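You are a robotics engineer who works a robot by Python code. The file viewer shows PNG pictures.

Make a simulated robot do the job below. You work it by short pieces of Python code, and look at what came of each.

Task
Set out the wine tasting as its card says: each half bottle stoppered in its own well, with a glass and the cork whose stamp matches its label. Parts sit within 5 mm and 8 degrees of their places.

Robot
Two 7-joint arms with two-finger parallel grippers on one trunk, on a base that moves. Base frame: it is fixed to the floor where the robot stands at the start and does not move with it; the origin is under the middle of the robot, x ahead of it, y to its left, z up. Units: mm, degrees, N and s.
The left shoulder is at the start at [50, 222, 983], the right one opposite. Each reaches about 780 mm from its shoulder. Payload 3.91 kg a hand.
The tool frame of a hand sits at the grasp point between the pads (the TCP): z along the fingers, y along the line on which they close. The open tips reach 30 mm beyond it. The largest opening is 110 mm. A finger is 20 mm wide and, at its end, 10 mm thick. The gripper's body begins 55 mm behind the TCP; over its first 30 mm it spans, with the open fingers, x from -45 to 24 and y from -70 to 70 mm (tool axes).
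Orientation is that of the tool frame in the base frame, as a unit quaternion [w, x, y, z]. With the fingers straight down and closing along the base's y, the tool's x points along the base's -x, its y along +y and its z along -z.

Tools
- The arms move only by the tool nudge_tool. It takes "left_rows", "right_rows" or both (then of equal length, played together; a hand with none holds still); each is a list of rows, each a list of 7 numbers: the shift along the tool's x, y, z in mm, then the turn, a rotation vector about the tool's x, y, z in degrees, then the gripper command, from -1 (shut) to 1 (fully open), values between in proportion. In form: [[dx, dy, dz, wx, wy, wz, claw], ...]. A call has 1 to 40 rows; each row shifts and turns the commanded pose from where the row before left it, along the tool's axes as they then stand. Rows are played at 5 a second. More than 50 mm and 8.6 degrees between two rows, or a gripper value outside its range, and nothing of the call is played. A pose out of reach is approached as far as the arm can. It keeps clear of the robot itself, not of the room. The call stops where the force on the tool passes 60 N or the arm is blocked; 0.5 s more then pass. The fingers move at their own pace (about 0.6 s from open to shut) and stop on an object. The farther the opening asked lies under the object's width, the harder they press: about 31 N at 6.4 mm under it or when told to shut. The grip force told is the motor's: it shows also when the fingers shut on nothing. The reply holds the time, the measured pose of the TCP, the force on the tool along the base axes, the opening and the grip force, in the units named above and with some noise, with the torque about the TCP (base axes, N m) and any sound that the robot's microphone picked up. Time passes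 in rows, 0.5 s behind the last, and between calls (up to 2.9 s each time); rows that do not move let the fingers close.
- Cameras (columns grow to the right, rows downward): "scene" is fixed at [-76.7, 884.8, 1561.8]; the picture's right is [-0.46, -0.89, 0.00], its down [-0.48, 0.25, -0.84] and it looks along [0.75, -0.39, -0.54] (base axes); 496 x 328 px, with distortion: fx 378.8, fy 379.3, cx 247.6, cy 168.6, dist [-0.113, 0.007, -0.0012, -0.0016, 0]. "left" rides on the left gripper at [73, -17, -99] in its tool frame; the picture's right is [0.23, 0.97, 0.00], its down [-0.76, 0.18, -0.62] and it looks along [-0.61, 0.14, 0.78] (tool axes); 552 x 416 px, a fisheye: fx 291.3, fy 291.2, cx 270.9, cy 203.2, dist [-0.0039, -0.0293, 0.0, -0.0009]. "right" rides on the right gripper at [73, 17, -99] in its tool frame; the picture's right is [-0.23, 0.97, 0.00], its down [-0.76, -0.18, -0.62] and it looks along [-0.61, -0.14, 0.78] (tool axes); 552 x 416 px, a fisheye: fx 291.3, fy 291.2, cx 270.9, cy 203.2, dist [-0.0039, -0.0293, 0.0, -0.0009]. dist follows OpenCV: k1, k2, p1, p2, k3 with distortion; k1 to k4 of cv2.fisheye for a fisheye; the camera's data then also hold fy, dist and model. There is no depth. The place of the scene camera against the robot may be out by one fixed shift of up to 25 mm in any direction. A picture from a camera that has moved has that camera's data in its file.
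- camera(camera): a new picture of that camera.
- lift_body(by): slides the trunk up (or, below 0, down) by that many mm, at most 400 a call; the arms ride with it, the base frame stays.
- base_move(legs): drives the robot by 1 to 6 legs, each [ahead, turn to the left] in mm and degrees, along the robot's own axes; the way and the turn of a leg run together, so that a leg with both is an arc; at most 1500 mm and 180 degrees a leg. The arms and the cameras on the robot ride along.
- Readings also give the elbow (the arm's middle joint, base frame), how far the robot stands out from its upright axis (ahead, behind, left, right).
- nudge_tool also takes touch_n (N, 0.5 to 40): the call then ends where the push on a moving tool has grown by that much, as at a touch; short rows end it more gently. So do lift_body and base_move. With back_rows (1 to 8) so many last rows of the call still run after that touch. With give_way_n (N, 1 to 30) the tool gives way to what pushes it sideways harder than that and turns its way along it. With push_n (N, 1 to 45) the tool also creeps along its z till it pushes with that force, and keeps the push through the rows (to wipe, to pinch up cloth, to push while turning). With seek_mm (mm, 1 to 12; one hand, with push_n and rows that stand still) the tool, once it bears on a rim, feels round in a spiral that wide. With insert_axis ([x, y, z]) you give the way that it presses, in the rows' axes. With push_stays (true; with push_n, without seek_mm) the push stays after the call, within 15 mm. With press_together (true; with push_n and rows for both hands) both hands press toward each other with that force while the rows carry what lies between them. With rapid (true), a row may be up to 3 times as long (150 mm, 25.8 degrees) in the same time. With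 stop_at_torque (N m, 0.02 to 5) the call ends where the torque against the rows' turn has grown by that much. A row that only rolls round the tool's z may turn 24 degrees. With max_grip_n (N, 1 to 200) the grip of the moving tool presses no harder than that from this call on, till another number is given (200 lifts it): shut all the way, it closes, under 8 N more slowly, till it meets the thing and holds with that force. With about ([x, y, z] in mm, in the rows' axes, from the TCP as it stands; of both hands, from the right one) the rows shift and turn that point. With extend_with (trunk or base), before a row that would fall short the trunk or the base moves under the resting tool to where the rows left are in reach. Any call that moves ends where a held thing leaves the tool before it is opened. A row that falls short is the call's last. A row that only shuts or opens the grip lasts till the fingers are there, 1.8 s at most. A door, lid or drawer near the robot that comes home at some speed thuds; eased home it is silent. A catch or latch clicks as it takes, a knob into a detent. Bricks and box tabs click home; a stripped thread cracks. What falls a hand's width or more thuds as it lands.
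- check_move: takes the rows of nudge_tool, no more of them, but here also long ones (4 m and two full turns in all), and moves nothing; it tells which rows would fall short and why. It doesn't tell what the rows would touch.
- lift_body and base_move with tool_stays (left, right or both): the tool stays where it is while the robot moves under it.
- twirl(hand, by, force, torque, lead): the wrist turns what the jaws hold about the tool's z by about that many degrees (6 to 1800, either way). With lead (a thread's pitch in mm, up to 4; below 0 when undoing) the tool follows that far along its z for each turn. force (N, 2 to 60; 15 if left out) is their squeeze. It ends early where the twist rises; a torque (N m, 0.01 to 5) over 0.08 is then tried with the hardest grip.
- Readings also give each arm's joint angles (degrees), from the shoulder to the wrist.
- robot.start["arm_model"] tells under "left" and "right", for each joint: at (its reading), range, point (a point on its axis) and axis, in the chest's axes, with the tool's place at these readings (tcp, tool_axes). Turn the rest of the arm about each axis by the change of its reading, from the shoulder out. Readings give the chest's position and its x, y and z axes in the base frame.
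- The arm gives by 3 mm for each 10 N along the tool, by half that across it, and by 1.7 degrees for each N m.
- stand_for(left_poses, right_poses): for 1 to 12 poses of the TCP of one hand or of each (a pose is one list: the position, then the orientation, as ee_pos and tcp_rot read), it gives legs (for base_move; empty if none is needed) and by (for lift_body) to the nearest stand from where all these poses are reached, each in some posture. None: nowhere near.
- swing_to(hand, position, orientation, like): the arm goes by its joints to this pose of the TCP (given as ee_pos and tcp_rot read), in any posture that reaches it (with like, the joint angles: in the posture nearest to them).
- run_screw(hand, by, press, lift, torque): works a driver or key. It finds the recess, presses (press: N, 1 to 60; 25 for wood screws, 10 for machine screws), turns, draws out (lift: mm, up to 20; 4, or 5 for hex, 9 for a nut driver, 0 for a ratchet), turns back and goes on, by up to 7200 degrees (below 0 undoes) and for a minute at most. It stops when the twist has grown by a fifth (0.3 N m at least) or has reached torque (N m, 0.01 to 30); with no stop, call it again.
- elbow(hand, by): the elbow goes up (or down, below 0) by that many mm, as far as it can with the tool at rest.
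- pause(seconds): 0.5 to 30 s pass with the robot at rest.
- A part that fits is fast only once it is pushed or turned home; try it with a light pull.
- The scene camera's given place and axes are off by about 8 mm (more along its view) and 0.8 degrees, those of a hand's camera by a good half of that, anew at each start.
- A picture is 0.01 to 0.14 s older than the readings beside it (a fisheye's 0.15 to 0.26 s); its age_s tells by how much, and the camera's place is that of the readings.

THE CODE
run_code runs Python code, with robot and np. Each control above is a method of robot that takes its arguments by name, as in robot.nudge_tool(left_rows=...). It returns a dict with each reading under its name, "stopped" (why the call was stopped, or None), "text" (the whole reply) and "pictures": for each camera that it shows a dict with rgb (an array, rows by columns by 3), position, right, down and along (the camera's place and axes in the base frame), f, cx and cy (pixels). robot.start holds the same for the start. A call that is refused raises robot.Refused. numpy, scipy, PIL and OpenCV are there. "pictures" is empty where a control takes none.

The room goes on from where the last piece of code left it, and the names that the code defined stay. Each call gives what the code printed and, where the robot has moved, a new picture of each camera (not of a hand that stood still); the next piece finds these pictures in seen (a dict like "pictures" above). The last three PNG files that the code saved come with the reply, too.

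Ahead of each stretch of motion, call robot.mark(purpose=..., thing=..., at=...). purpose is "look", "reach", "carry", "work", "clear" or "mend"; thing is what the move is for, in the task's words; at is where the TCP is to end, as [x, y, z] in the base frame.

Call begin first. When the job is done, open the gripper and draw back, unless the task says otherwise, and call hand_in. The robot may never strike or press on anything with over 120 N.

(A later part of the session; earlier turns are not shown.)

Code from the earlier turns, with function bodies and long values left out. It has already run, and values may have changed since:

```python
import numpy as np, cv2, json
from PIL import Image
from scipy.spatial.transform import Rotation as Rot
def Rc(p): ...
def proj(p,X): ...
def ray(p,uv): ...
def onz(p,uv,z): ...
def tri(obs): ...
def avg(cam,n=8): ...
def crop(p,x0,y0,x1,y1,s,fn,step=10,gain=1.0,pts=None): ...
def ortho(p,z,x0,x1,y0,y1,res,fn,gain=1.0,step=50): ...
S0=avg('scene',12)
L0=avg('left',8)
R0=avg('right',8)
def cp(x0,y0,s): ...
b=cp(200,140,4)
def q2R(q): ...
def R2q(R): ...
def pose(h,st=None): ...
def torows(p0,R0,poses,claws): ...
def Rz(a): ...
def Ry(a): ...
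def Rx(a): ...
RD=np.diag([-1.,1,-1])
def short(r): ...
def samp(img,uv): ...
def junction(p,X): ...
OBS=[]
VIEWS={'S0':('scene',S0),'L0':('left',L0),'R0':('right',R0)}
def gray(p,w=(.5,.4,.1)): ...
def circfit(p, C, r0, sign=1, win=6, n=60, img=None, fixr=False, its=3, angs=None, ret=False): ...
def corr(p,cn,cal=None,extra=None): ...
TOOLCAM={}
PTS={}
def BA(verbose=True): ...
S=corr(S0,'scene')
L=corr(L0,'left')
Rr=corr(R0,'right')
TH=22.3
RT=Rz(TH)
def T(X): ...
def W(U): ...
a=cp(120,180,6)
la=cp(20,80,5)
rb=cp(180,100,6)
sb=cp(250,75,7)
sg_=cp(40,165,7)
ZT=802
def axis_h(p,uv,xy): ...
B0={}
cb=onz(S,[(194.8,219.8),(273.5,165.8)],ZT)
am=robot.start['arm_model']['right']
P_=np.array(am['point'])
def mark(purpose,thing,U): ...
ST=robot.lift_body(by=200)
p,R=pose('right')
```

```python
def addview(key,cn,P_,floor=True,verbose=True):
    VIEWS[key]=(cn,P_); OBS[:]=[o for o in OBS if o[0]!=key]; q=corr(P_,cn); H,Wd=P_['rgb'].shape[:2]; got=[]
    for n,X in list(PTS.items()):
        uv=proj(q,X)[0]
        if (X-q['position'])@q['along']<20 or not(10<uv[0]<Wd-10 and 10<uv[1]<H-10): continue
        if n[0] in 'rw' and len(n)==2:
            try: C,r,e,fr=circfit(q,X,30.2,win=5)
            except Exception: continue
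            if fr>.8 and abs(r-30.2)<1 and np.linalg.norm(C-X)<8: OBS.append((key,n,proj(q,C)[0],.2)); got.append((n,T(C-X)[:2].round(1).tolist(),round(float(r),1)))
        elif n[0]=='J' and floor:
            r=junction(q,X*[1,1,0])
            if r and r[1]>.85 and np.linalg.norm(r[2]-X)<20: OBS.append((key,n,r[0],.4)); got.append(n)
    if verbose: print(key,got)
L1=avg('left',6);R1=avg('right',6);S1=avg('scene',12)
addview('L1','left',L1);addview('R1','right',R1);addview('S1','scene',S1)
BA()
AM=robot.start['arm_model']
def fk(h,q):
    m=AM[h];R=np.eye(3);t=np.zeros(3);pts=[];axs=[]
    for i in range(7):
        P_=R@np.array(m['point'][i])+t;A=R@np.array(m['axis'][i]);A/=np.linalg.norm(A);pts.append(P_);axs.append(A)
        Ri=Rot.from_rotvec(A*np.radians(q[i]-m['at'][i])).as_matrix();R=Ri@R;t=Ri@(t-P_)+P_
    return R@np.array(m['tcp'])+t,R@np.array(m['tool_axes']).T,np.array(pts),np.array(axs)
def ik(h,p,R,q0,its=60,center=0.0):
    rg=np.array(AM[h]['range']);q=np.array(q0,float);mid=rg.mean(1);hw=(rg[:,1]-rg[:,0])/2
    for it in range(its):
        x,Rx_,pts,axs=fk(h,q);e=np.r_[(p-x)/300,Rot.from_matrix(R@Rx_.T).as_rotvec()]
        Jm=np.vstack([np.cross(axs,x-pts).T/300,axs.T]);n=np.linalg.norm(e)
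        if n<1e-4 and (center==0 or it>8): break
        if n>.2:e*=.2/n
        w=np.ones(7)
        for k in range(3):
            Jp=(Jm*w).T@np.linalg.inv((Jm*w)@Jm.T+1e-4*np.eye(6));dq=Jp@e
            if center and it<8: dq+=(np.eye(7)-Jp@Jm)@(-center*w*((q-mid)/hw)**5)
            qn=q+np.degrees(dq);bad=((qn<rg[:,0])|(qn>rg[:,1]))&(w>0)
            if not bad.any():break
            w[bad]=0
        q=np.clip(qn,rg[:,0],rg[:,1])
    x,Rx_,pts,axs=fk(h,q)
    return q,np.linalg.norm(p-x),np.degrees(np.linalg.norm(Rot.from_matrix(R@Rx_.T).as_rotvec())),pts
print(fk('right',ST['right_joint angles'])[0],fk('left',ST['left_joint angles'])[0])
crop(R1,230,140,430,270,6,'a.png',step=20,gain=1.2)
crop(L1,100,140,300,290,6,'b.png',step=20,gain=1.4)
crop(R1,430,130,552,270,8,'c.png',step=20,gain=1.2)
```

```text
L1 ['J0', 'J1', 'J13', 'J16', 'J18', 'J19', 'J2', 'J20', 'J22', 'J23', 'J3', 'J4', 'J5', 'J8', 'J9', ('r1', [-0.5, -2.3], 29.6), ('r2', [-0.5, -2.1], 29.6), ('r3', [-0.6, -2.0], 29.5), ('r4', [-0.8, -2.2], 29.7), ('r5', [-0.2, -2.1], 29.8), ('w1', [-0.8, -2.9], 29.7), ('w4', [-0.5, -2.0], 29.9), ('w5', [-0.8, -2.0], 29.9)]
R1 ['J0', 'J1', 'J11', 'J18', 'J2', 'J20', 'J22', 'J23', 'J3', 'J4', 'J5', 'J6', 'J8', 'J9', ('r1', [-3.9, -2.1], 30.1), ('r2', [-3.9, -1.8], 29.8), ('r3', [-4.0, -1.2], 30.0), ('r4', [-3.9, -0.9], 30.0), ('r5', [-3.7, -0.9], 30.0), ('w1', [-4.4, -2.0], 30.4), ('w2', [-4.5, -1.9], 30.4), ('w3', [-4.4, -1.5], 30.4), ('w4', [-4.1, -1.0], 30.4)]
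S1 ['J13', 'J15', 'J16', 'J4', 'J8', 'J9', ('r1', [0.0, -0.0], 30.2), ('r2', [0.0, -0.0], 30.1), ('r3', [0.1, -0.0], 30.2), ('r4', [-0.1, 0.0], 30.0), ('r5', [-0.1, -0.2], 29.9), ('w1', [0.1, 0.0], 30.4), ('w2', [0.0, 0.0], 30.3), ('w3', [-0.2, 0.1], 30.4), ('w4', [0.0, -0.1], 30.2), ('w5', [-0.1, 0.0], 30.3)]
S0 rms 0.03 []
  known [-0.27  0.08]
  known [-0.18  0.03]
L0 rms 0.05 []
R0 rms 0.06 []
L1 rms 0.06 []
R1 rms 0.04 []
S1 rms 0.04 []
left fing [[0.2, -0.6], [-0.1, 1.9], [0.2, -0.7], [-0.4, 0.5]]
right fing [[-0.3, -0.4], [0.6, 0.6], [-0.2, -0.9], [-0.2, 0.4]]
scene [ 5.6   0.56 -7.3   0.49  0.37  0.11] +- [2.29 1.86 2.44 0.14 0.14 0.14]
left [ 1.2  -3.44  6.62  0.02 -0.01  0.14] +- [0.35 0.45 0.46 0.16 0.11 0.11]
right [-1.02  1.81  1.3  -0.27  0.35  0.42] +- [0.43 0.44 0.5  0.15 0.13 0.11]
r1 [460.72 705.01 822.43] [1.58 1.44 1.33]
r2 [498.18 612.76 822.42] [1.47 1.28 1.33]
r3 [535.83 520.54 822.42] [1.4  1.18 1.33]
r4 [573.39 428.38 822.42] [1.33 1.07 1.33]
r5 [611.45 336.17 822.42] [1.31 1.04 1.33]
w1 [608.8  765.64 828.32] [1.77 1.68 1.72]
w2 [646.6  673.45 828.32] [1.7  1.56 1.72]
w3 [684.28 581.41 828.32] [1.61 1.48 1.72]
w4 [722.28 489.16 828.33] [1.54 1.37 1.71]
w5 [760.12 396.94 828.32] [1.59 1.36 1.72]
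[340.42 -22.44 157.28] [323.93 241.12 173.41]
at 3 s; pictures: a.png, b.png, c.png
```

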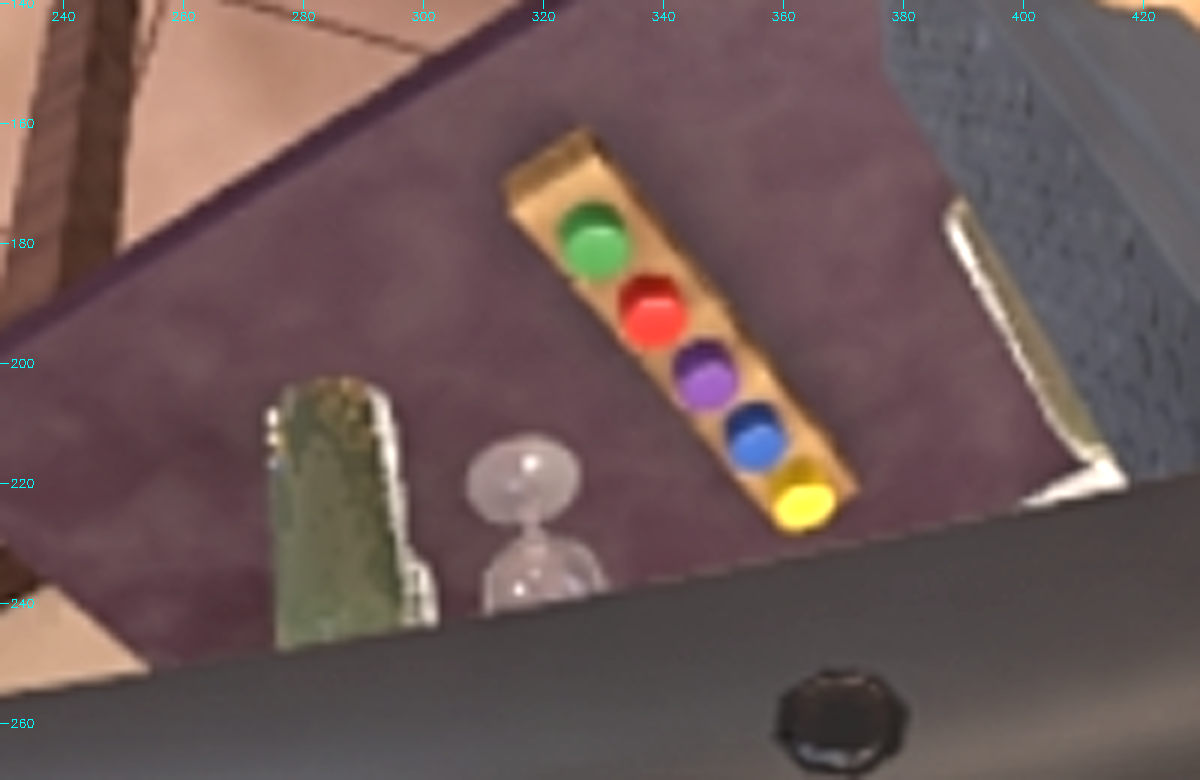

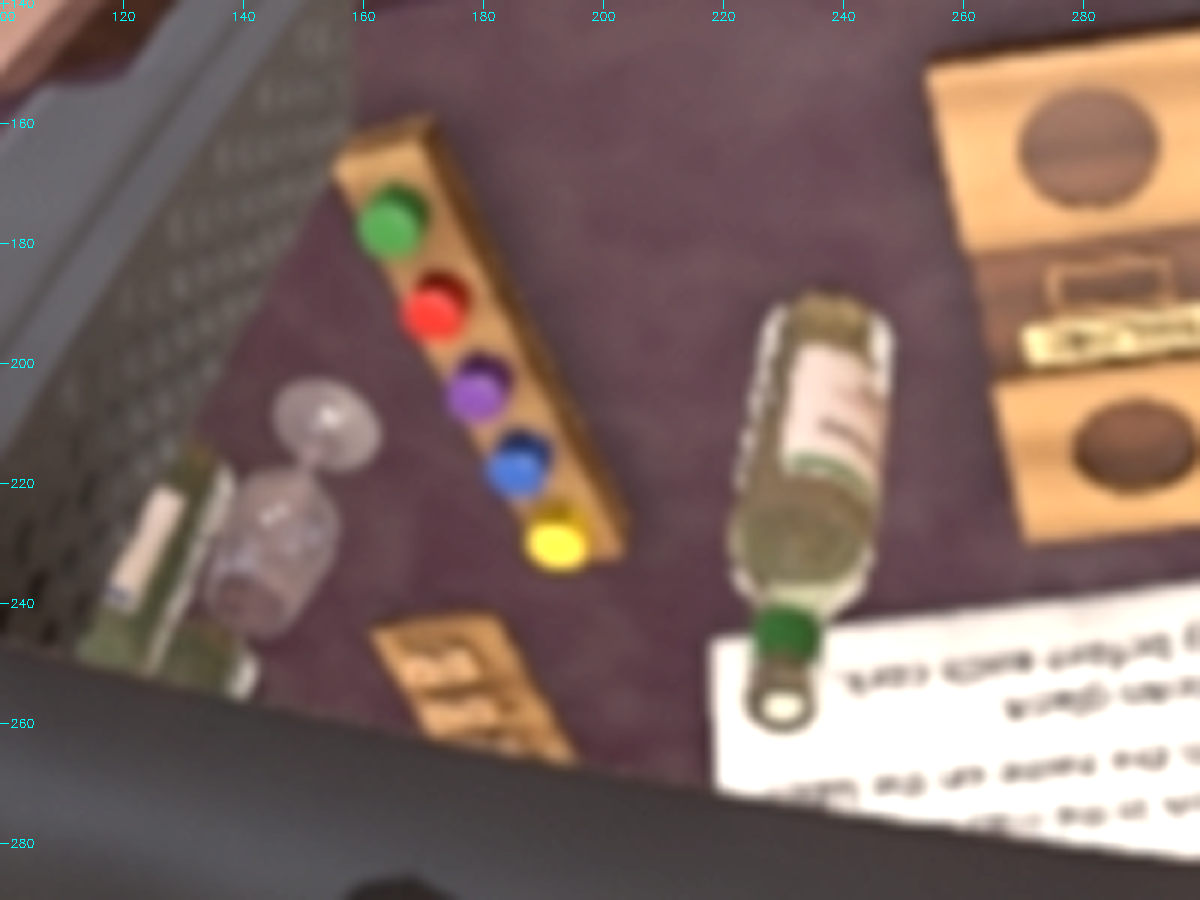

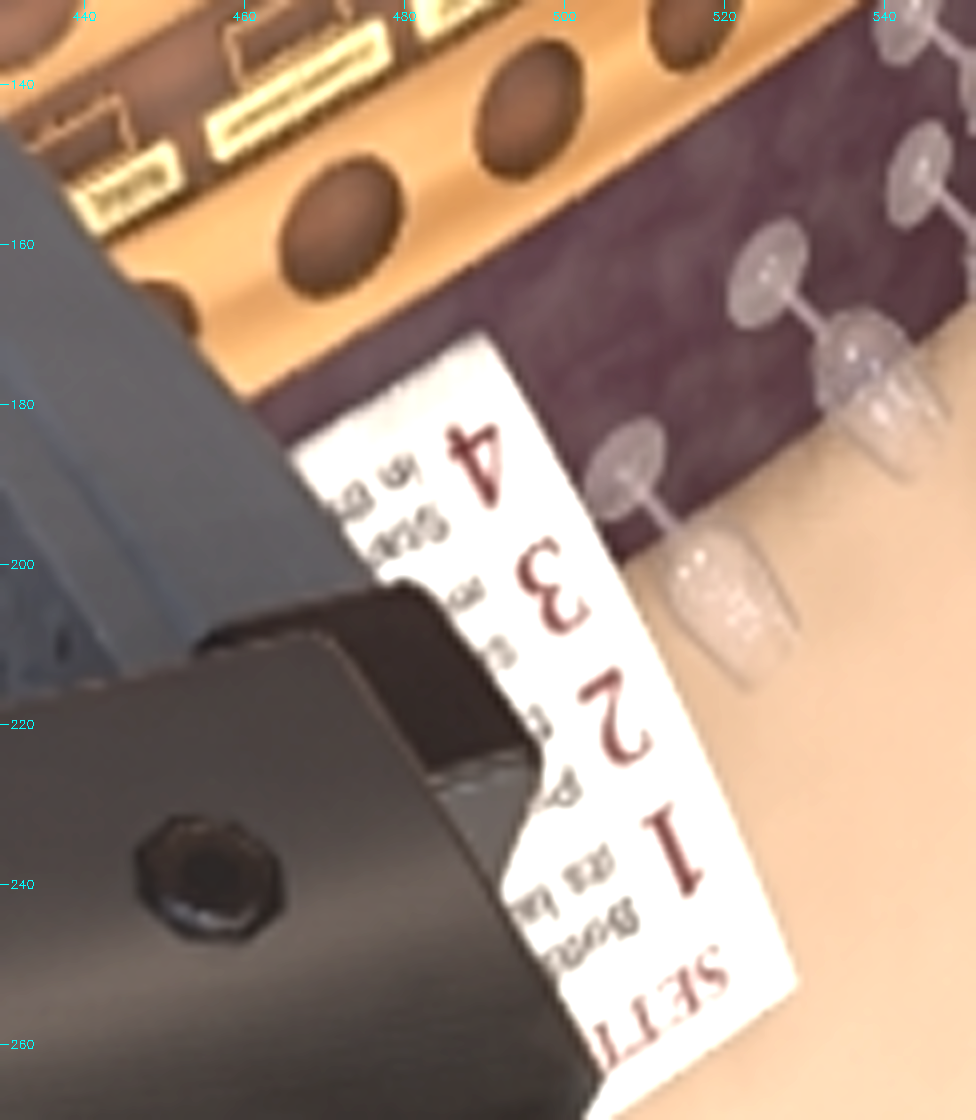

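```python
def tool(phi,tilt=0,under=False):
    # table-frame orientation; fingers lean toward azimuth phi; camera on the phi side (or opposite if under)
    return Rz(phi)@Ry(-tilt)@(RD if under else np.diag([1.,-1,-1]))
def ikT(h,U,R,stand,q0,center=.05):
    u,v,hd,z=stand;Rb=Rz(hd);o=np.array([u,v,z])
    q,ep,er,pts=ik(h,Rb.T@(np.array(U,float)-o),Rb.T@R,q0,center=center)
    return q,ep,er,pts@Rb.T+o
st=(345,20,33,1183)
q0=[90,50,-85,80,-80,90,0]
for n,U,R in [('green',(789,-57,1010),tool(60)),('w4',(853,179,1020),tool(114)),('yellow',(707,-379,1010),tool(-90,25)),('blue',(811,-416,1010),tool(-10,25)),('purple',(948,-474,1010),tool(-75,25)),('red',(1052,-433,1010),tool(-10,35)),
   ('Q y',(850,0,1070),tool(60,25)),('Q r',(880,0,1070),tool(-15,35)),('w5y',(853,79,1020),tool(85,25)),('w3y',(853,279,1020),tool(85,25)),('w2y',(853,378,1020),tool(85,25)),('w5r',(853,79,1020),tool(0,35)),('w3r',(853,279,1020),tool(0,35)),('w2r',(853,378,1020),tool(0,35))]:
    q,ep,er,pts=ikT('right',U,R,st,q0);print(n,q.round(),round(ep,1),round(er,1),'elbow',pts[3].round(),'wrist',pts[5].round())
q,ep,er,pts=ikT('left',(671,148,978),tool(-25,55,True),st,ST['left_joint angles']);print(q.round(),ep,er,pts[3],pts[5])
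q,ep,er,pts=ikT('left',(671,148,978),tool(-25,55,True),st,[40,40,44,110,147,-60,0]);print(q.round(),ep,er,pts[3],pts[5])
```

```text
green [ 91.  79. -88. 128. -88.  93.  22.] 0.0 0.0 elbow [ 729. -339. 1186.] wrist [ 789.  -57. 1200.]
w4 [ 93.  30. -90.  81. -88.  92. -30.] 0.0 0.0 elbow [ 804. -105. 1198.] wrist [ 853.  179. 1210.]
yellow [  90.  138.  -90.  136. -112.  102.  119.] 0.0 0.0 elbow [ 451. -432. 1184.] wrist [ 707. -299. 1182.]
blue [  92.  139.  -90.  116. -100.   68.   21.] 0.0 0.0 elbow [ 445. -431. 1177.] wrist [ 732. -402. 1182.]
purple [  89.  101.  -90.   74. -115.   86.   82.] 0.0 0.0 elbow [ 639. -407. 1184.] wrist [ 927. -397. 1182.]
red [ 87.  97. -91.  65. -96.  52.  14.] 0.0 0.0 elbow [ 657. -397. 1184.] wrist [ 945. -414. 1166.]
Q y [ 93.  79. -81. 123. -90.  76.  17.] 0.0 0.0 elbow [ 727. -341. 1190.] wrist [ 810.  -70. 1242.]
Q r [  98.   61.  -91.  122. -117.  104.  105.] 0.0 0.0 elbow [ 780. -260. 1206.] wrist [ 775.   28. 1226.]
w5y [ 85.  65. -82. 111. -88.  69.  -7.] 0.0 0.0 elbow [ 771. -279. 1173.] wrist [ 846.   -1. 1192.]
w3y [ 88.  26. -85.  79. -93.  69.   0.] 0.0 0.0 elbow [ 801.  -86. 1175.] wrist [ 846.  199. 1192.]
w2y [ 89.   4. -85.  47. -90.  68.  -9.] 0.0 0.0 elbow [ 758.   23. 1179.] wrist [ 846.  298. 1192.]
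w5r [  92.   49.  -94.  121. -124.   96.  104.] 0.0 0.0 elbow [ 799. -204. 1189.] wrist [ 744.   79. 1176.]
w3r [  94.   10.  -97.   78. -119.   91.  101.] 0.0 0.0 elbow [ 775.   -7. 1200.] wrist [ 744.  279. 1176.]
w2r [  92.  -15.  -98.   37. -117.   84.   87.] 0.0 0.0 elbow [ 694.   94. 1191.] wrist [ 744.  378. 1176.]
[-59. 142.  47. 140.  13. -25.  96.] 98.26783910284212 4.307073252609905 [ 353.05  495.47 1296.02] [ 490.11  294.57 1140.35]
[ 14.   6. -44. 131.  21. -80.  -1.] 1.2795556061970758e-05 1.6717739982163832e-06 [327.33 293.68 897.4 ] [ 529.92  213.72 1086.98]
at 3 s; pictures: none, as the robot has not moved
```

```python
mark('reach','half bottle with the green neck band',(789,-57,1005))
ST=robot.base_move(legs=[[362.5,57.8]]); print(ST['text'])
def stand():
    c=T(ST['chest position']);ax=np.array(ST['chest axes']);return (c[0],c[1],np.degrees(np.arctan2(ax[0][1],ax[0][0]))-TH,c[2])
print(stand())
L2=avg('left',6);R2=avg('right',6);S2=avg('scene',8)
addview('L2','left',L2);addview('R2','right',R2)
```

```text
time: 6.1
left_ee_pos: [284.6, 568.2, 1355.4]
left_tcp_rot: [0.0, -0.476, 0.879, 0.0]
left_ft_force: [0.5, 0.9, -0.6]
left_wrist_torque: [-0.04, 0.01, -0.01]
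left_finger_gap: 109.8
left_grip_force: 0.0
left_joint angles: [-8.1, 145.1, 44.1, 86.0, 147.4, -110.4, 34.5]
left_elbow: [44.6, 457.9, 1428.8]
right_ee_pos: [512.4, 436.4, 1341.0]
right_tcp_rot: [0.001, -0.475, 0.88, 0.0]
right_ft_force: [-0.2, 0.2, -0.1]
right_wrist_torque: [0.02, 0.01, -0.02]
right_finger_gap: 110.3
right_grip_force: 0.1
right_joint angles: [135.7, 11.7, -83.0, 72.8, -48.3, 115.2, -106.3]
right_elbow: [668.3, 235.9, 1395.1]
trunk travel left (down, up): [-425.0, 58.0]
robot x, y, heading: [305.9, 162.8, 56.8]
stands out: [386.0, 293.0, 456.0, 328.0]
chest position: [306.7, 165.2, 1182.9]
chest axes: [[0.5493, 0.8356, -0.0003], [-0.8356, 0.5493, 0.0], [0.0002, 0.0003, 1.0]]
(np.float64(346.44797818311105), np.float64(36.465441349785365), np.float64(34.38020292338361), np.float64(1182.9))
L2 ['J19', ('r1', [2.9, 1.4], 29.8), ('r2', [2.7, 1.4], 29.9), ('r3', [2.7, 1.6], 30.1), ('r4', [2.7, 1.2], 30.1), ('r5', [2.5, 1.4], 29.8), ('w1', [2.9, 0.9], 30.1), ('w3', [3.0, 1.2], 30.1), ('w4', [2.9, 1.2], 30.1), ('w5', [2.7, 1.1], 30.0)]
R2 [('r1', [3.0, 4.8], 30.4), ('r2', [3.2, 4.1], 30.2), ('r3', [3.4, 4.2], 30.3), ('r4', [3.6, 4.0], 30.3), ('r5', [3.5, 3.9], 30.3), ('w1', [3.7, 5.1], 30.5), ('w2', [3.8, 4.5], 30.7), ('w3', [4.3, 4.1], 30.9), ('w4', [4.1, 4.2], 30.9), ('w5', [3.8, 4.1], 30.9)]
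at 6 s; pictures: scene, right, left
```

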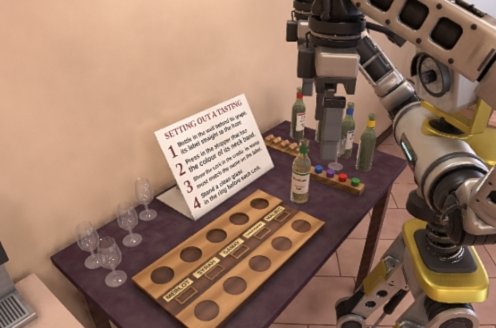

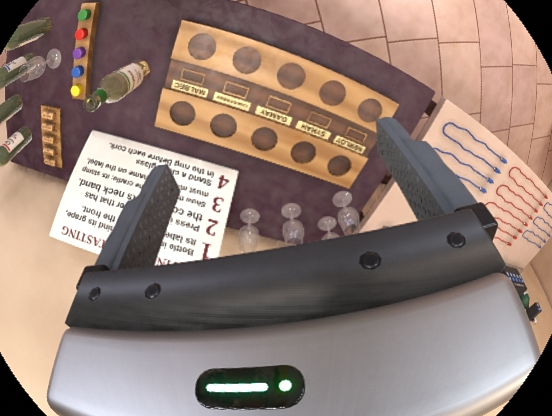

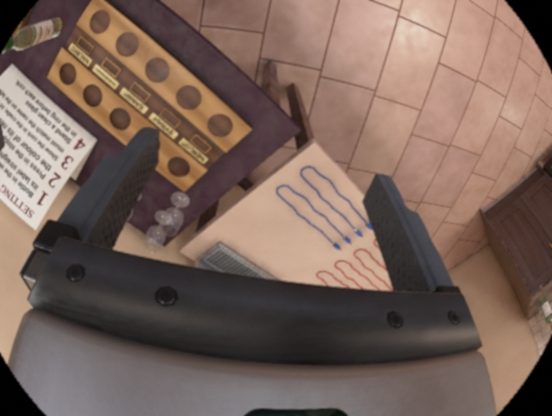

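```python
BA()
crop(R2,0,0,170,180,6,'a.png',step=20,gain=1.3)
crop(R2,150,10,400,190,5,'b.png',step=20,gain=1.1)
crop(R2,220,170,400,270,7,'c.png',step=20,gain=1.1)
```

```text
S0 rms 0.04 []
  known [ 0.05 -0.03]
  known [-0.06 -0.05]
L0 rms 0.07 []
R0 rms 0.06 []
L1 rms 0.06 []
R1 rms 0.06 []
S1 rms 0.04 []
L2 rms 0.09 []
R2 rms 0.06 []
left fing [[0.1, -0.6], [-0.1, 2.0], [-0.3, -1.1], [-0.7, 0.2]]
right fing [[-0.2, -0.1], [0.7, 0.9], [-0.2, -0.9], [-0.1, 0.4]]
scene [ 2.45 -0.72 -9.55  0.37  0.47  0.08] +- [1.6  1.62 1.59 0.09 0.1  0.09]
left [ 1.28 -3.    6.41  0.15  0.    0.24] +- [0.29 0.31 0.44 0.08 0.09 0.08]
right [-0.84  2.26  1.37 -0.06  0.25  0.47] +- [0.34 0.32 0.46 0.09 0.1  0.07]
r1 [461.16 706.96 820.76] [0.95 0.89 0.93]
r2 [498.6  614.32 820.75] [0.87 0.81 0.92]
r3 [536.23 521.89 820.74] [0.83 0.77 0.92]
r4 [573.76 429.31 820.74] [0.8  0.75 0.92]
r5 [611.71 336.74 820.73] [0.82 0.77 0.92]
w1 [609.88 767.53 826.21] [1.12 1.08 1.1 ]
w2 [647.64 675.03 826.21] [1.08 1.03 1.1 ]
w3 [685.46 582.67 826.21] [1.03 0.98 1.1 ]
w4 [723.29 490.13 826.2 ] [1.01 0.95 1.1 ]
w5 [761.03 397.53 826.2 ] [1.06 0.99 1.1 ]
at 6 s; pictures: a.png, b.png, c.png
```

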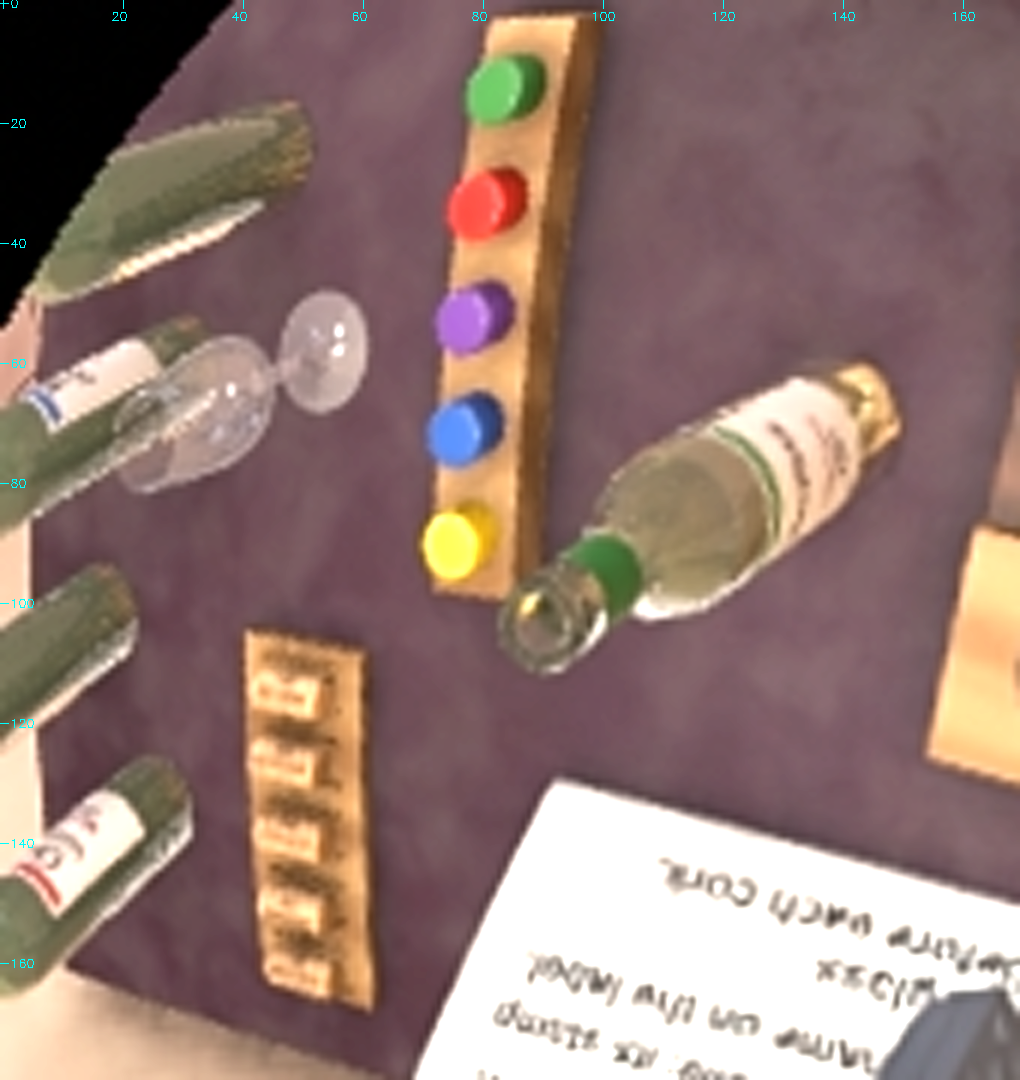

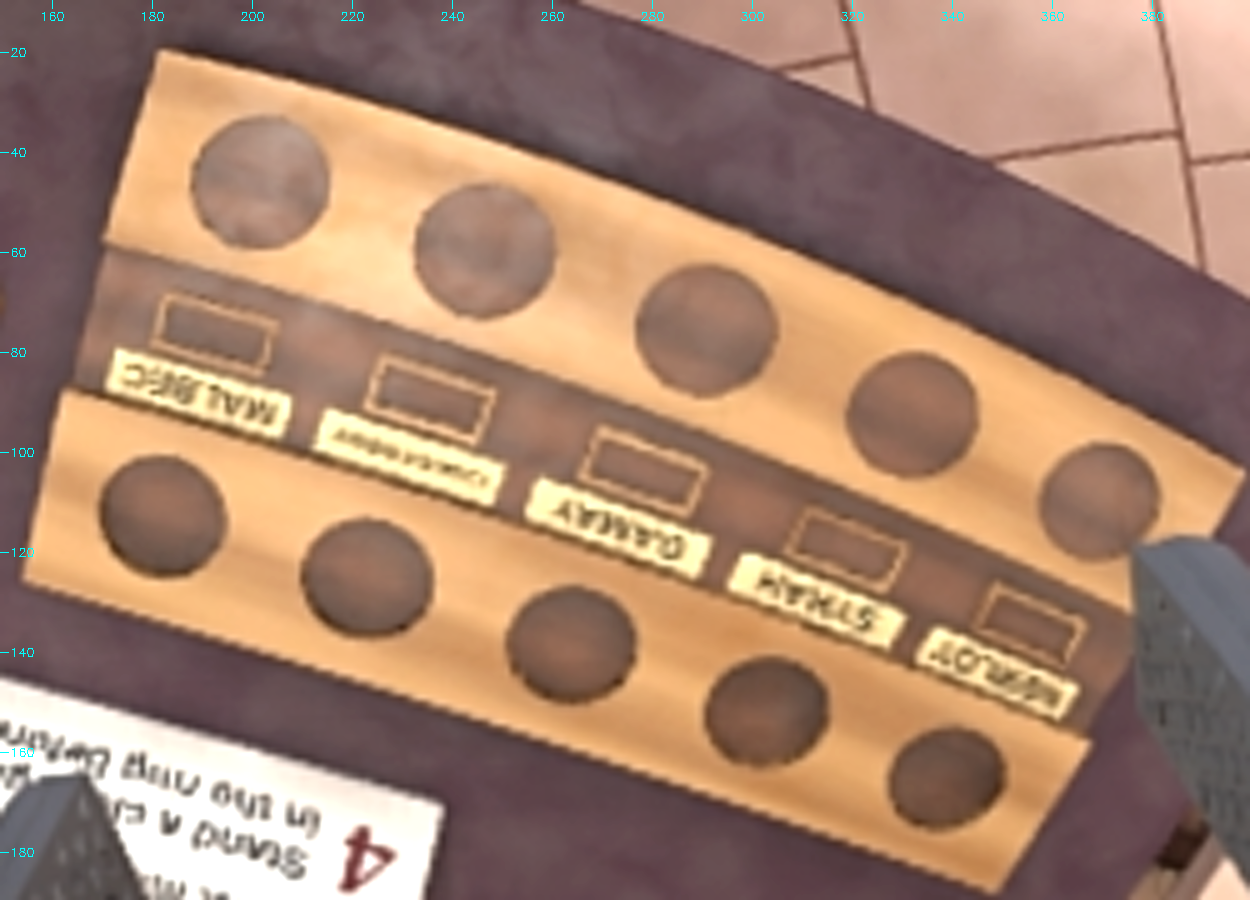

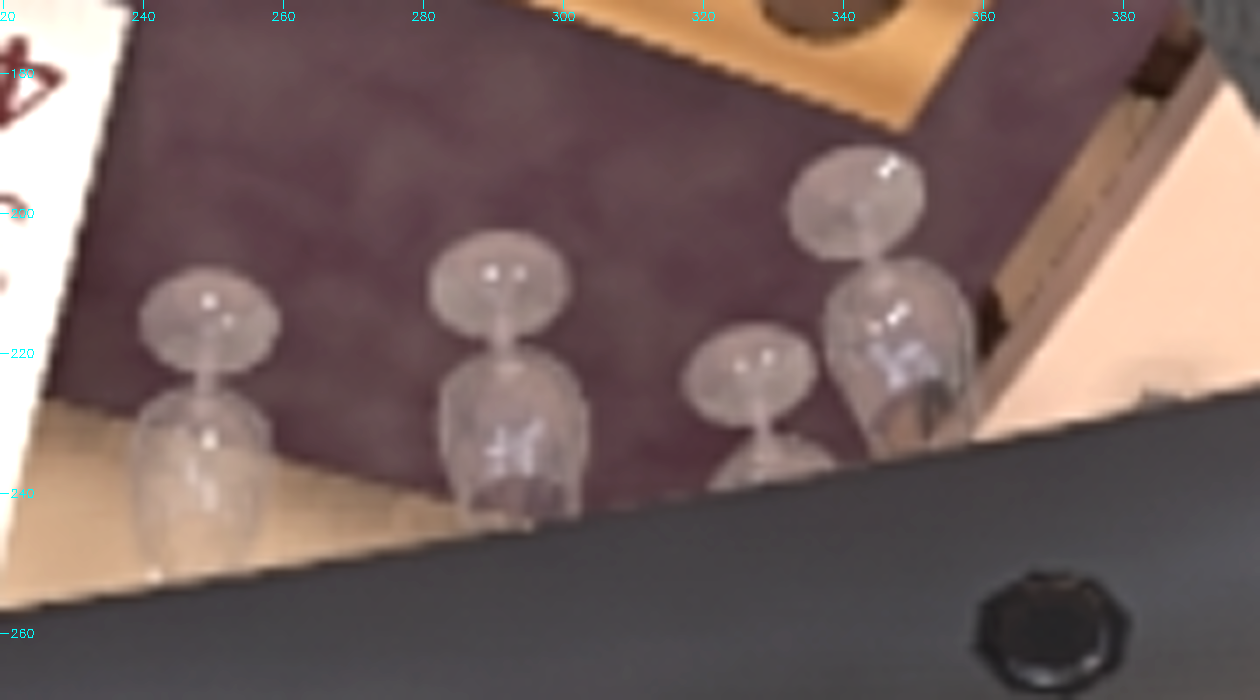

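```python
def CV(k): return corr(VIEWS[k][1],VIEWS[k][0])
S=CV('S1')
X,e=tri([(CV('R2'),cp(0,0,6)(546,620)),(CV('L1'),cp(100,140,6)(782,705)),(S,sb(381,459))]);print(T(X),e)
print('rack corner',T(tri([(S,sb(765,845)),(CV('L0'),la(638,636)),(CV('R0'),rb(982,670))])[0]))
BOT={'green':T(X)}
for n,top in (('yellow',(855,281)),('blue',(706,202)),('purple',(539,116)),('red',(352,94))):
    BOT[n]=T(onz(S,sb(*top),X[2])[0])
print(BOT)
def unwrap(p,U,z0,z1,r=27.5,a0=0,a1=360,res=.25,gain=1.2,axis=None):
    an=np.radians(np.arange(a0,a1,np.degrees(res/r)));zs=np.arange(z1,z0,-res)
    Z,A=np.meshgrid(zs,an,indexing='ij');N=np.stack([np.cos(A),np.sin(A),0*A],-1)
    P=np.array([U[0],U[1],0])+r*N+Z[...,None]*[0,0,1]
    if axis is not None: P=P+(Z[...,None]-U[2])*[axis[0],axis[1],0]
    P=W(P.reshape(-1,3));vis=((p['position']-P)*W(N.reshape(-1,3))).sum(1)>0
    uv=proj(p,P).reshape(*Z.shape,2).astype(np.float32)
    c=cv2.remap(p['rgb'],uv[...,0],uv[...,1],cv2.INTER_CUBIC).astype(float)*gain*vis.reshape(Z.shape)[...,None]
    c=np.clip(c,0,255).astype(np.uint8).copy()
    for d in range(int(np.ceil(a0/20)*20),int(a1),20):
        u=int(np.radians(d-a0)*r/res);cv2.line(c,(u,0),(u,8),(0,255,255),1);cv2.putText(c,str(d),(u-10,20),0,.35,(0,255,255),1)
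    for z in range(int(np.ceil(z0/20)*20),int(z1),20):
        v=int((z1-z)/res);cv2.line(c,(0,v),(8,v),(0,255,255),1);cv2.putText(c,str(z),(10,v+4),0,.35,(0,255,255),1)
    return c
r1=np.hstack([unwrap(CV(k),BOT['green'],810,950,a0=30,a1=250,res=.33) for k in ('S1','R2','L1','L2')])
r2=np.hstack([unwrap(CV(k),BOT[n],810,950,a0=30,a1=250,res=.33) for k,n in (('S1','red'),('R2','red'),('S1','blue'),('R2','blue'))])
Image.fromarray(np.vstack([r1,r2])).save('a.png')
```

```text
[ 789.52  -54.46 1023.1 ] [array([-1. , -0.5]), array([0.6, 0.1]), array([-0.2,  0.2])]
rack corner [ 636.98 -203.64  801.03]
{'green': array([ 789.52,  -54.46, 1023.1 ]), 'yellow': array([ 710.38, -383.04, 1023.1 ]), 'blue': array([ 817.86, -427.91, 1023.1 ]), 'purple': array([ 953.46, -482.71, 1023.1 ]), 'red': array([1056.26, -440.22, 1023.1 ])}
at 6 s; pictures: a.png
```

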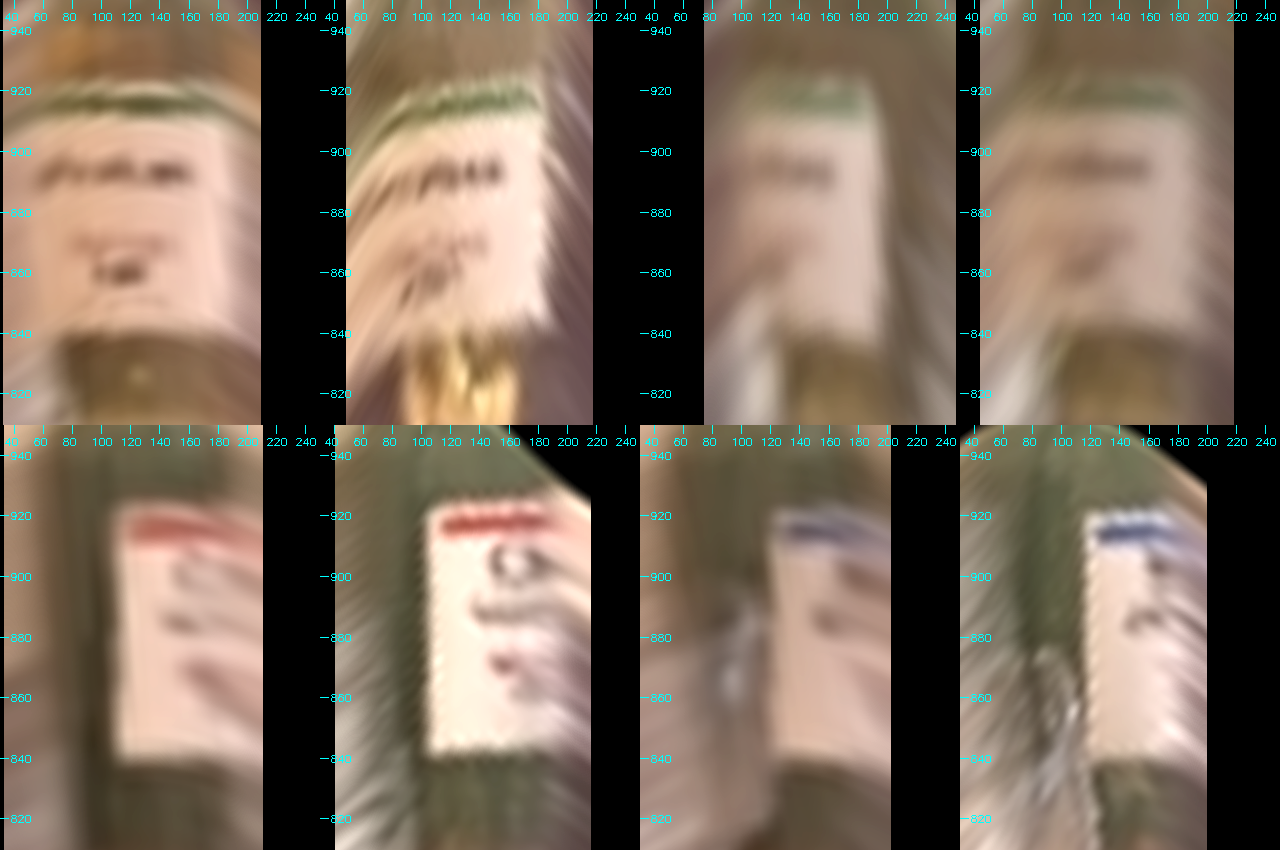

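```python
def poseT(h):
    p,R=pose(h); return T(p),RT.T@R
def campose(h,P_):
    # TCP pose that belongs to a hand picture (table frame)
    tc=TOOLCAM[h];U_,_,V_=np.linalg.svd(Rc(P_)@Rc(tc).T);R=U_@V_;return T(P_['position']-R@tc['position']),RT.T@R
PHI={'right':214.4,'left':214.4}
def cur5(h):
    p,R=poseT(h);y=R[:,1];phi=np.degrees(np.arctan2(y[0],-y[1]));phi+=360*np.round((PHI[h]-phi)/360)
    z=Rz(-phi)@R[:,2];return np.array([*p,phi,np.degrees(np.arctan2(z[0],-z[2]))])
def plan(h,wps,blend=60,v=45,w=8.,ramp=2.5,n=None,vend=None):
    c=cur5(h);P=np.array([c]+[list(x) for x in wps],float)
    def dist(d): return np.maximum(np.linalg.norm(d[...,:3],axis=-1)/v,np.linalg.norm(d[...,3:],axis=-1)/w)
    bl=[blend]*len(P) if np.isscalar(blend) else [0]+list(blend)
    D=[P[0]];prev=P[0]
    for i in range(1,len(P)):
        if i<len(P)-1:
            la_=dist(P[i]-P[i-1])*v+1e-6;lb=dist(P[i+1]-P[i])*v+1e-6
            fa=min(bl[i]/la_,.5 if i>1 else .9);fb=min(bl[i]/lb,.5 if i<len(P)-2 else .9)
            A=P[i]+(P[i-1]-P[i])*fa;B=P[i]+(P[i+1]-P[i])*fb
            D+=[prev+(A-prev)*t for t in np.linspace(0,1,40)[1:]]+[(1-t)**2*A+2*t*(1-t)*P[i]+t*t*B for t in np.linspace(0,1,40)[1:]];prev=B
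        else: D+=[prev+(P[i]-prev)*t for t in np.linspace(0,1,40)[1:]]
    D=np.array(D);s=np.r_[0,np.cumsum(dist(np.diff(D,axis=0))+1e-9)];Ltot=s[-1]
    def prof(N):
        k=np.arange(N)+.5;return np.minimum(1,np.minimum(k,N-k)/ramp)
    N=2
    while prof(N).sum()<Ltot: N+=1
    if n: N=max(N,n)
    sk=np.cumsum(prof(N));sk*=Ltot/sk[-1]
    return np.stack([np.interp(sk,s,D[:,j]) for j in range(5)],1)
def rowsof(h,Q,claw):
    p,R=poseT(h);c=cur5(h);E=Rot.from_matrix(R@tool(c[3],c[4]).T).as_rotvec();N=len(Q)
    ps=[(q[:3],Rot.from_rotvec(E*max(0,1-(i+1)/min(N,4))).as_matrix()@tool(q[3],q[4])) for i,q in enumerate(Q)]
    return torows(p,R,ps,claw)
def gap(mm): return float(np.clip(mm/55-1,-1,1))
def status(hs=('right',)):
    print('t',ST['time'],'stopped:',ST['stopped'],[l for l in ST['text'].split('\n') if ':' not in l or l.split(':')[0] not in ST or 'sound' in l or 'short' in l])
    for h in hs: print(h,cur5(h),'F',T(ST[h+'_ft_force']),'M',T(ST[h+'_wrist_torque']),'gap',ST[h+'_finger_gap'],'grip',ST[h+'_grip_force'],'q',np.round(ST[h+'_joint angles']),'elbow',T(ST[h+'_elbow']).round(),'chest z',ST['chest position'][2])
def run(h,Q,claw,**kw):
    global ST
    rows=rowsof(h,Q,claw);ST=robot.nudge_tool(**{h+'_rows':rows},**kw);PHI[h]=Q[-1][3];status((h,));return ST
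def chk(h,Q,claw=1): print(len(Q),robot.check_move(**{h+'_rows':rowsof(h,Q,claw)})['text'])
print(cur5('right'),cur5('left'),campose('right',R2)[0],campose('left',L2)[0])
Qr=plan('right',[(789.5,-54.5,1095,50,0)]);chk('right',Qr)
for tgt in [(671,148,978,155,-55),(671,200,990,150,-55),(660,260,1000,145,-55)]:
    Ql=plan('left',[tgt]);chk('left',Ql)
```

```text
[ 639.67  209.33 1341.    214.42   -0.1 ] [ 478.92  417.71 1355.4   214.57    0.  ] [ 640.51  210.57 1340.68] [ 478.98  417.5  1355.7 ]
23 every row is in reach
14 left hand would fall short: row 10, 11, 12, 13 (row 10: joint 1, 2 at its end (1 is at the shoulder); short by 26.0 mm and 4.0 degrees; another posture of the arm reaches the last pose; with extend_with the robot looks for a place from which the rows are in reach)
14 left hand would fall short: row 12, 13, 14 (row 12: joint 1, 2 at its end (1 is at the shoulder); short by 24.0 mm and 4.0 degrees; another posture of the arm reaches the last pose; with extend_with the robot looks for a place from which the rows are in reach)
14 every row is in reach
at 6 s; pictures: scene
```

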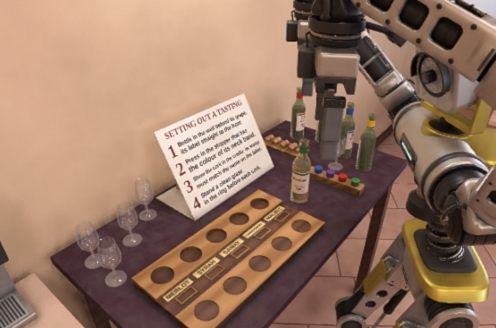

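```python
st=stand();LP=(690,110,955,165,-65)
Rb=Rz(st[2]);o=np.array([st[0],st[1],st[3]])
sols=[]
for q0 in ([14,6,-44,131,21,-80,-1],[30,30,-10,125,0,-70,0],[40,40,20,125,100,60,-100],[40,40,20,125,-100,-60,100],[10,20,-40,125,160,70,160],[10,20,-40,125,-160,70,160]):
    q,ep,er,pts=ikT('left',LP[:3],tool(*LP[3:]),st,q0);print(q.round(),round(ep,1),round(er,1),pts[3].round(),pts[5].round());sols.append(q)
qa=np.array(ST['left_joint angles'])
for q in sols[:2]:
  print(q.round())
  for t in np.linspace(0,1,9):
    x,R_,pts,_=fk('left',qa+(q-qa)*t);print('  ',(Rb@x+o).round(),(Rb@pts[3]+o).round(),(Rb@R_[:,2]).round(2))
```

```text
[  3.  -0. -55. 123.  -5. -60.   7.] 0.0 0.0 [295. 249. 886.] [ 524.  155. 1035.]
[  6.   2. -58. 123.  -5. -61.  12.] 0.0 0.0 [302. 266. 888.] [ 524.  155. 1035.]
[  25.   11.  -78.  122.  162.   62. -136.] 15.1 4.8 [345. 352. 916.] [ 508.  136. 1016.]
[ -19.  -17.  -34.  123. -164.   56.  141.] 23.2 7.1 [256. 127. 911.] [ 520.  192. 1007.]
[-14. -13. -52. 122. 163.  58. 172.] 16.1 5.1 [264. 148. 902.] [ 517.  122. 1040.]
[  -5.    1.  -39.  127. -160.   58.  162.] 40.5 9.2 [257. 233. 885.] [ 512.  218. 1020.]
[  3.  -0. -55. 123.  -5. -60.   7.]
   [ 478.  418. 1357.] [ 214.  407. 1430.] [ 0.  0. -1.]
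   [ 433.  549. 1279.] [ 163.  461. 1367.] [ 0.06  0.03 -1.  ]
   [ 388.  629. 1155.] [ 128.  495. 1283.] [ 0.05  0.04 -1.  ]
   [ 367.  646. 1011.] [ 111.  505. 1187.] [ 0.01  0.02 -1.  ]
   [386. 602. 877.] [ 115.  491. 1090.] [ 0.02  0.   -1.  ]
   [447. 507. 784.] [ 141.  453. 1004.] [ 0.13 -0.02 -0.99]
   [537. 377. 758.] [183. 396. 936.] [ 0.34 -0.06 -0.94]
   [630. 235. 815.] [237. 326. 896.] [ 0.63 -0.14 -0.77]
   [690. 110. 955.] [295. 249. 886.] [ 0.88 -0.23 -0.42]
[  6.   2. -58. 123.  -5. -61.  12.]
   [ 478.  418. 1357.] [ 214.  407. 1430.] [ 0.  0. -1.]
   [ 432.  549. 1280.] [ 163.  460. 1368.] [ 0.06  0.04 -1.  ]
   [ 386.  630. 1159.] [ 127.  493. 1285.] [ 0.04  0.05 -1.  ]
   [ 366.  649. 1017.] [ 111.  505. 1191.] [ 0.01  0.04 -1.  ]
   [386. 607. 884.] [ 117.  493. 1096.] [ 0.02  0.02 -1.  ]
   [449. 515. 791.] [ 143.  460. 1009.] [ 0.12  0.01 -0.99]
   [541. 387. 763.] [188. 407. 942.] [ 0.34 -0.03 -0.94]
   [634. 243. 818.] [243. 340. 900.] [ 0.63 -0.12 -0.77]
   [690. 110. 955.] [302. 266. 888.] [ 0.88 -0.23 -0.42]
at 6 s; pictures: none, as the robot has not moved
```

```python
mark('reach','half bottle with the green neck band',(789.5,-54.5,1008))
Qr=plan('right',[(789.5,-54.5,1085,50,0)],w=8.2,ramp=2)
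run('right',Qr,list(np.linspace(1,gap(70),len(Qr))))
R3=avg('right',6);addview('R3','right',R3);print(campose('right',R3)[0])
Image.fromarray(cv2.resize(R3['rgb'],None,fx=2.2,fy=2.2,interpolation=cv2.INTER_CUBIC)).save('a.png')
```

```text
t 11.5 stopped: None []
right [ 790.76  -52.92 1083.3    50.04    0.14] F [-0.94  0.6   0.8 ] M [-0.01 -0.02  0.02] gap 70.2 grip 0.1 q [ 142.   80. -126.  127.  -74.   98.   29.] elbow [ 720. -333. 1227.] chest z 1179.8
R3 [('r3', [-3.7, 4.6], 30.6), ('r4', [-3.2, 3.7], 30.7), ('r5', [-3.2, 3.1], 30.6)]
[ 790.07  -53.26 1083.91]
at 12 s; pictures: scene, right, a.png
```

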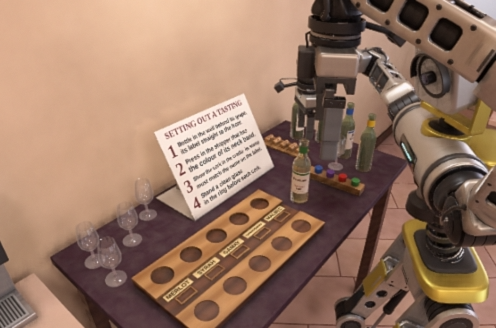

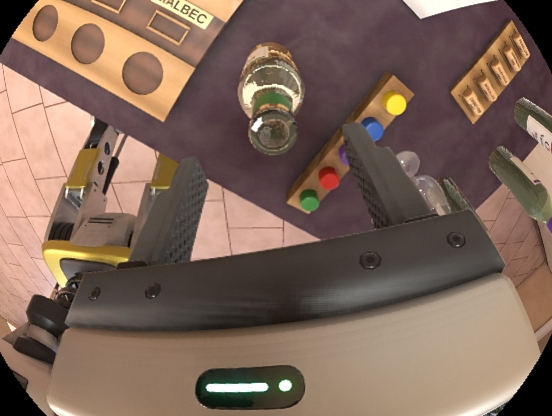

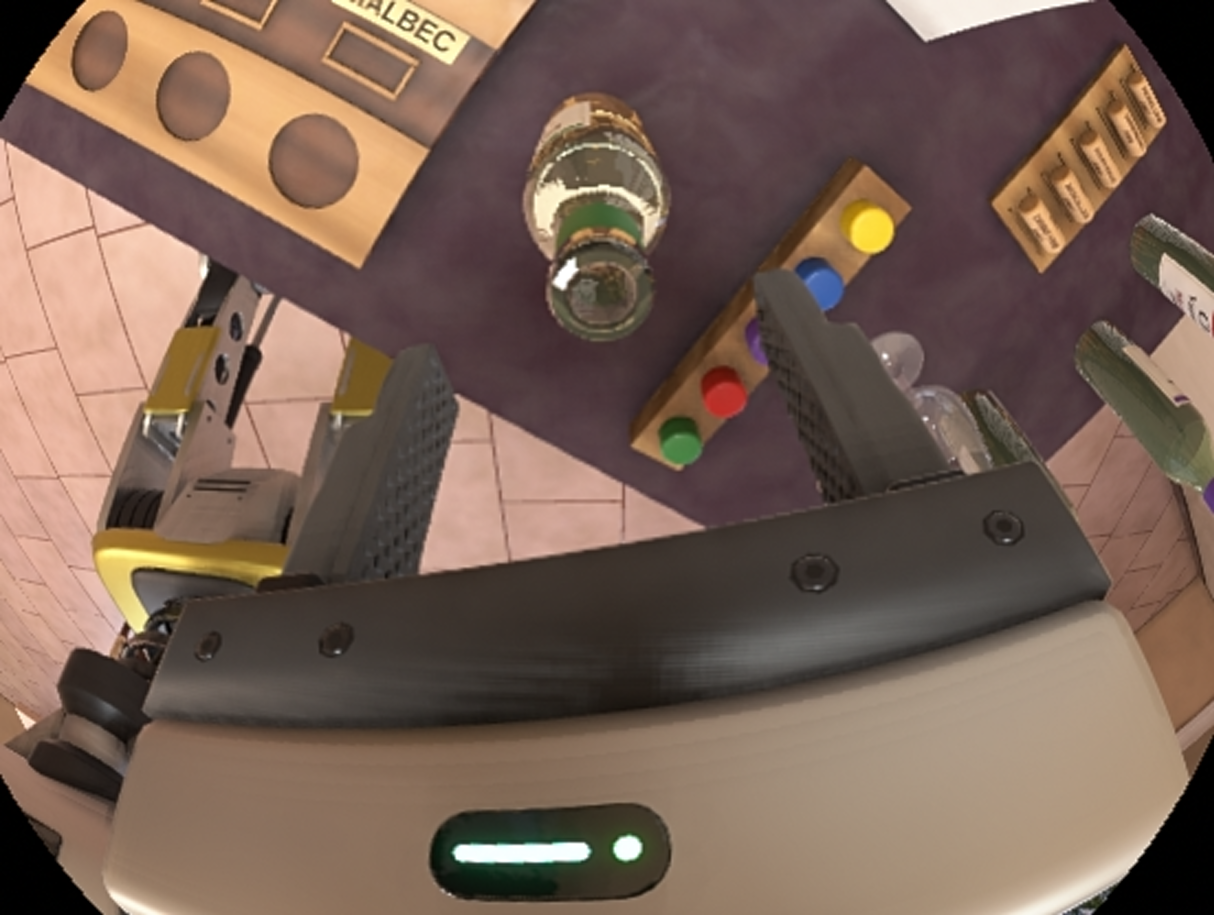

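```python
COL={'green':(-1,1.6,-.6),'red':(1,-.9,-.4),'purple':(.3,-.9,1),'blue':(-.8,.1,1),'yellow':(.3,.9,-1.1)}
ST0={'green':(668.7,-225.2),'red':(716.3,-220.7),'purple':(762.7,-215.9),'blue':(811.2,-213),'yellow':(858.5,-209)}
ims=[]
for k in ('R1','R2','R3','L1'):
    q=CV(k);row=[]
    for n,(u,v) in ST0.items():
        X=W((u,v,842));uv=proj(q,X)[0]
        img=q['rgb'].astype(float)@np.array(COL[n])
        try: C,r,e,fr,E=circfit(q,X,13.3,sign=-1,win=6,img=img,ret=True)
        except Exception as ex: row.append(np.zeros((240,240,3),np.uint8));continue
        print(k,n,T(C),round(r,2),round(e,2),round(fr,2))
        x0=int(max(uv[0]-15,0));y0=int(max(uv[1]-15,0))
        row.append(crop(q,x0,y0,x0+30,y0+30,8,None,step=0,pts=proj(q,E)))
    ims.append(np.hstack(row))
Image.fromarray(np.vstack(ims)).save('a.png')
```

```text
R1 green [ 662.88 -221.61  842.  ] 14.82 0.66 0.53
R1 red [ 711.58 -219.08  842.  ] 14.14 0.35 0.58
R1 purple [ 760.51 -216.19  842.  ] 13.52 1.26 0.42
R1 blue [ 806.51 -211.83  842.  ] 13.55 0.33 0.77
R1 yellow [ 855.13 -208.97  842.  ] 14.85 0.36 0.9
R2 green [ 669.21 -221.25  842.  ] 13.91 0.42 0.72
R2 red [ 718.59 -218.99  842.  ] 12.1 0.67 0.6
R2 purple [ 764.66 -214.91  842.  ] 13.73 0.35 0.82
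R2 blue [ 812.76 -211.48  842.  ] 13.92 0.27 0.95
R2 yellow [ 861.43 -207.42  842.  ] 14.63 0.21 0.85
R3 green [ 663.88 -221.12  842.  ] 14.05 0.27 0.82
R3 red [ 712.74 -216.41  842.  ] 14.39 0.33 0.73
R3 purple [ 772.52 -216.14  842.  ] 26.58 0.3 0.27
R3 blue [ 808.33 -210.29  842.  ] 14.03 0.31 0.65
R3 yellow [ 856.51 -206.26  842.  ] 14.49 0.24 0.98
L1 green [ 665.79 -223.21  842.  ] 14.69 0.53 0.63
L1 red [ 714.73 -220.96  842.  ] 13.74 0.48 0.67
L1 purple [ 762.71 -217.25  842.  ] 13.68 0.47 0.75
L1 blue [ 810.56 -213.41  842.  ] 14.69 0.48 0.82
L1 yellow [ 859.16 -210.01  842.  ] 14.51 0.37 0.8
at 12 s; pictures: a.png
```

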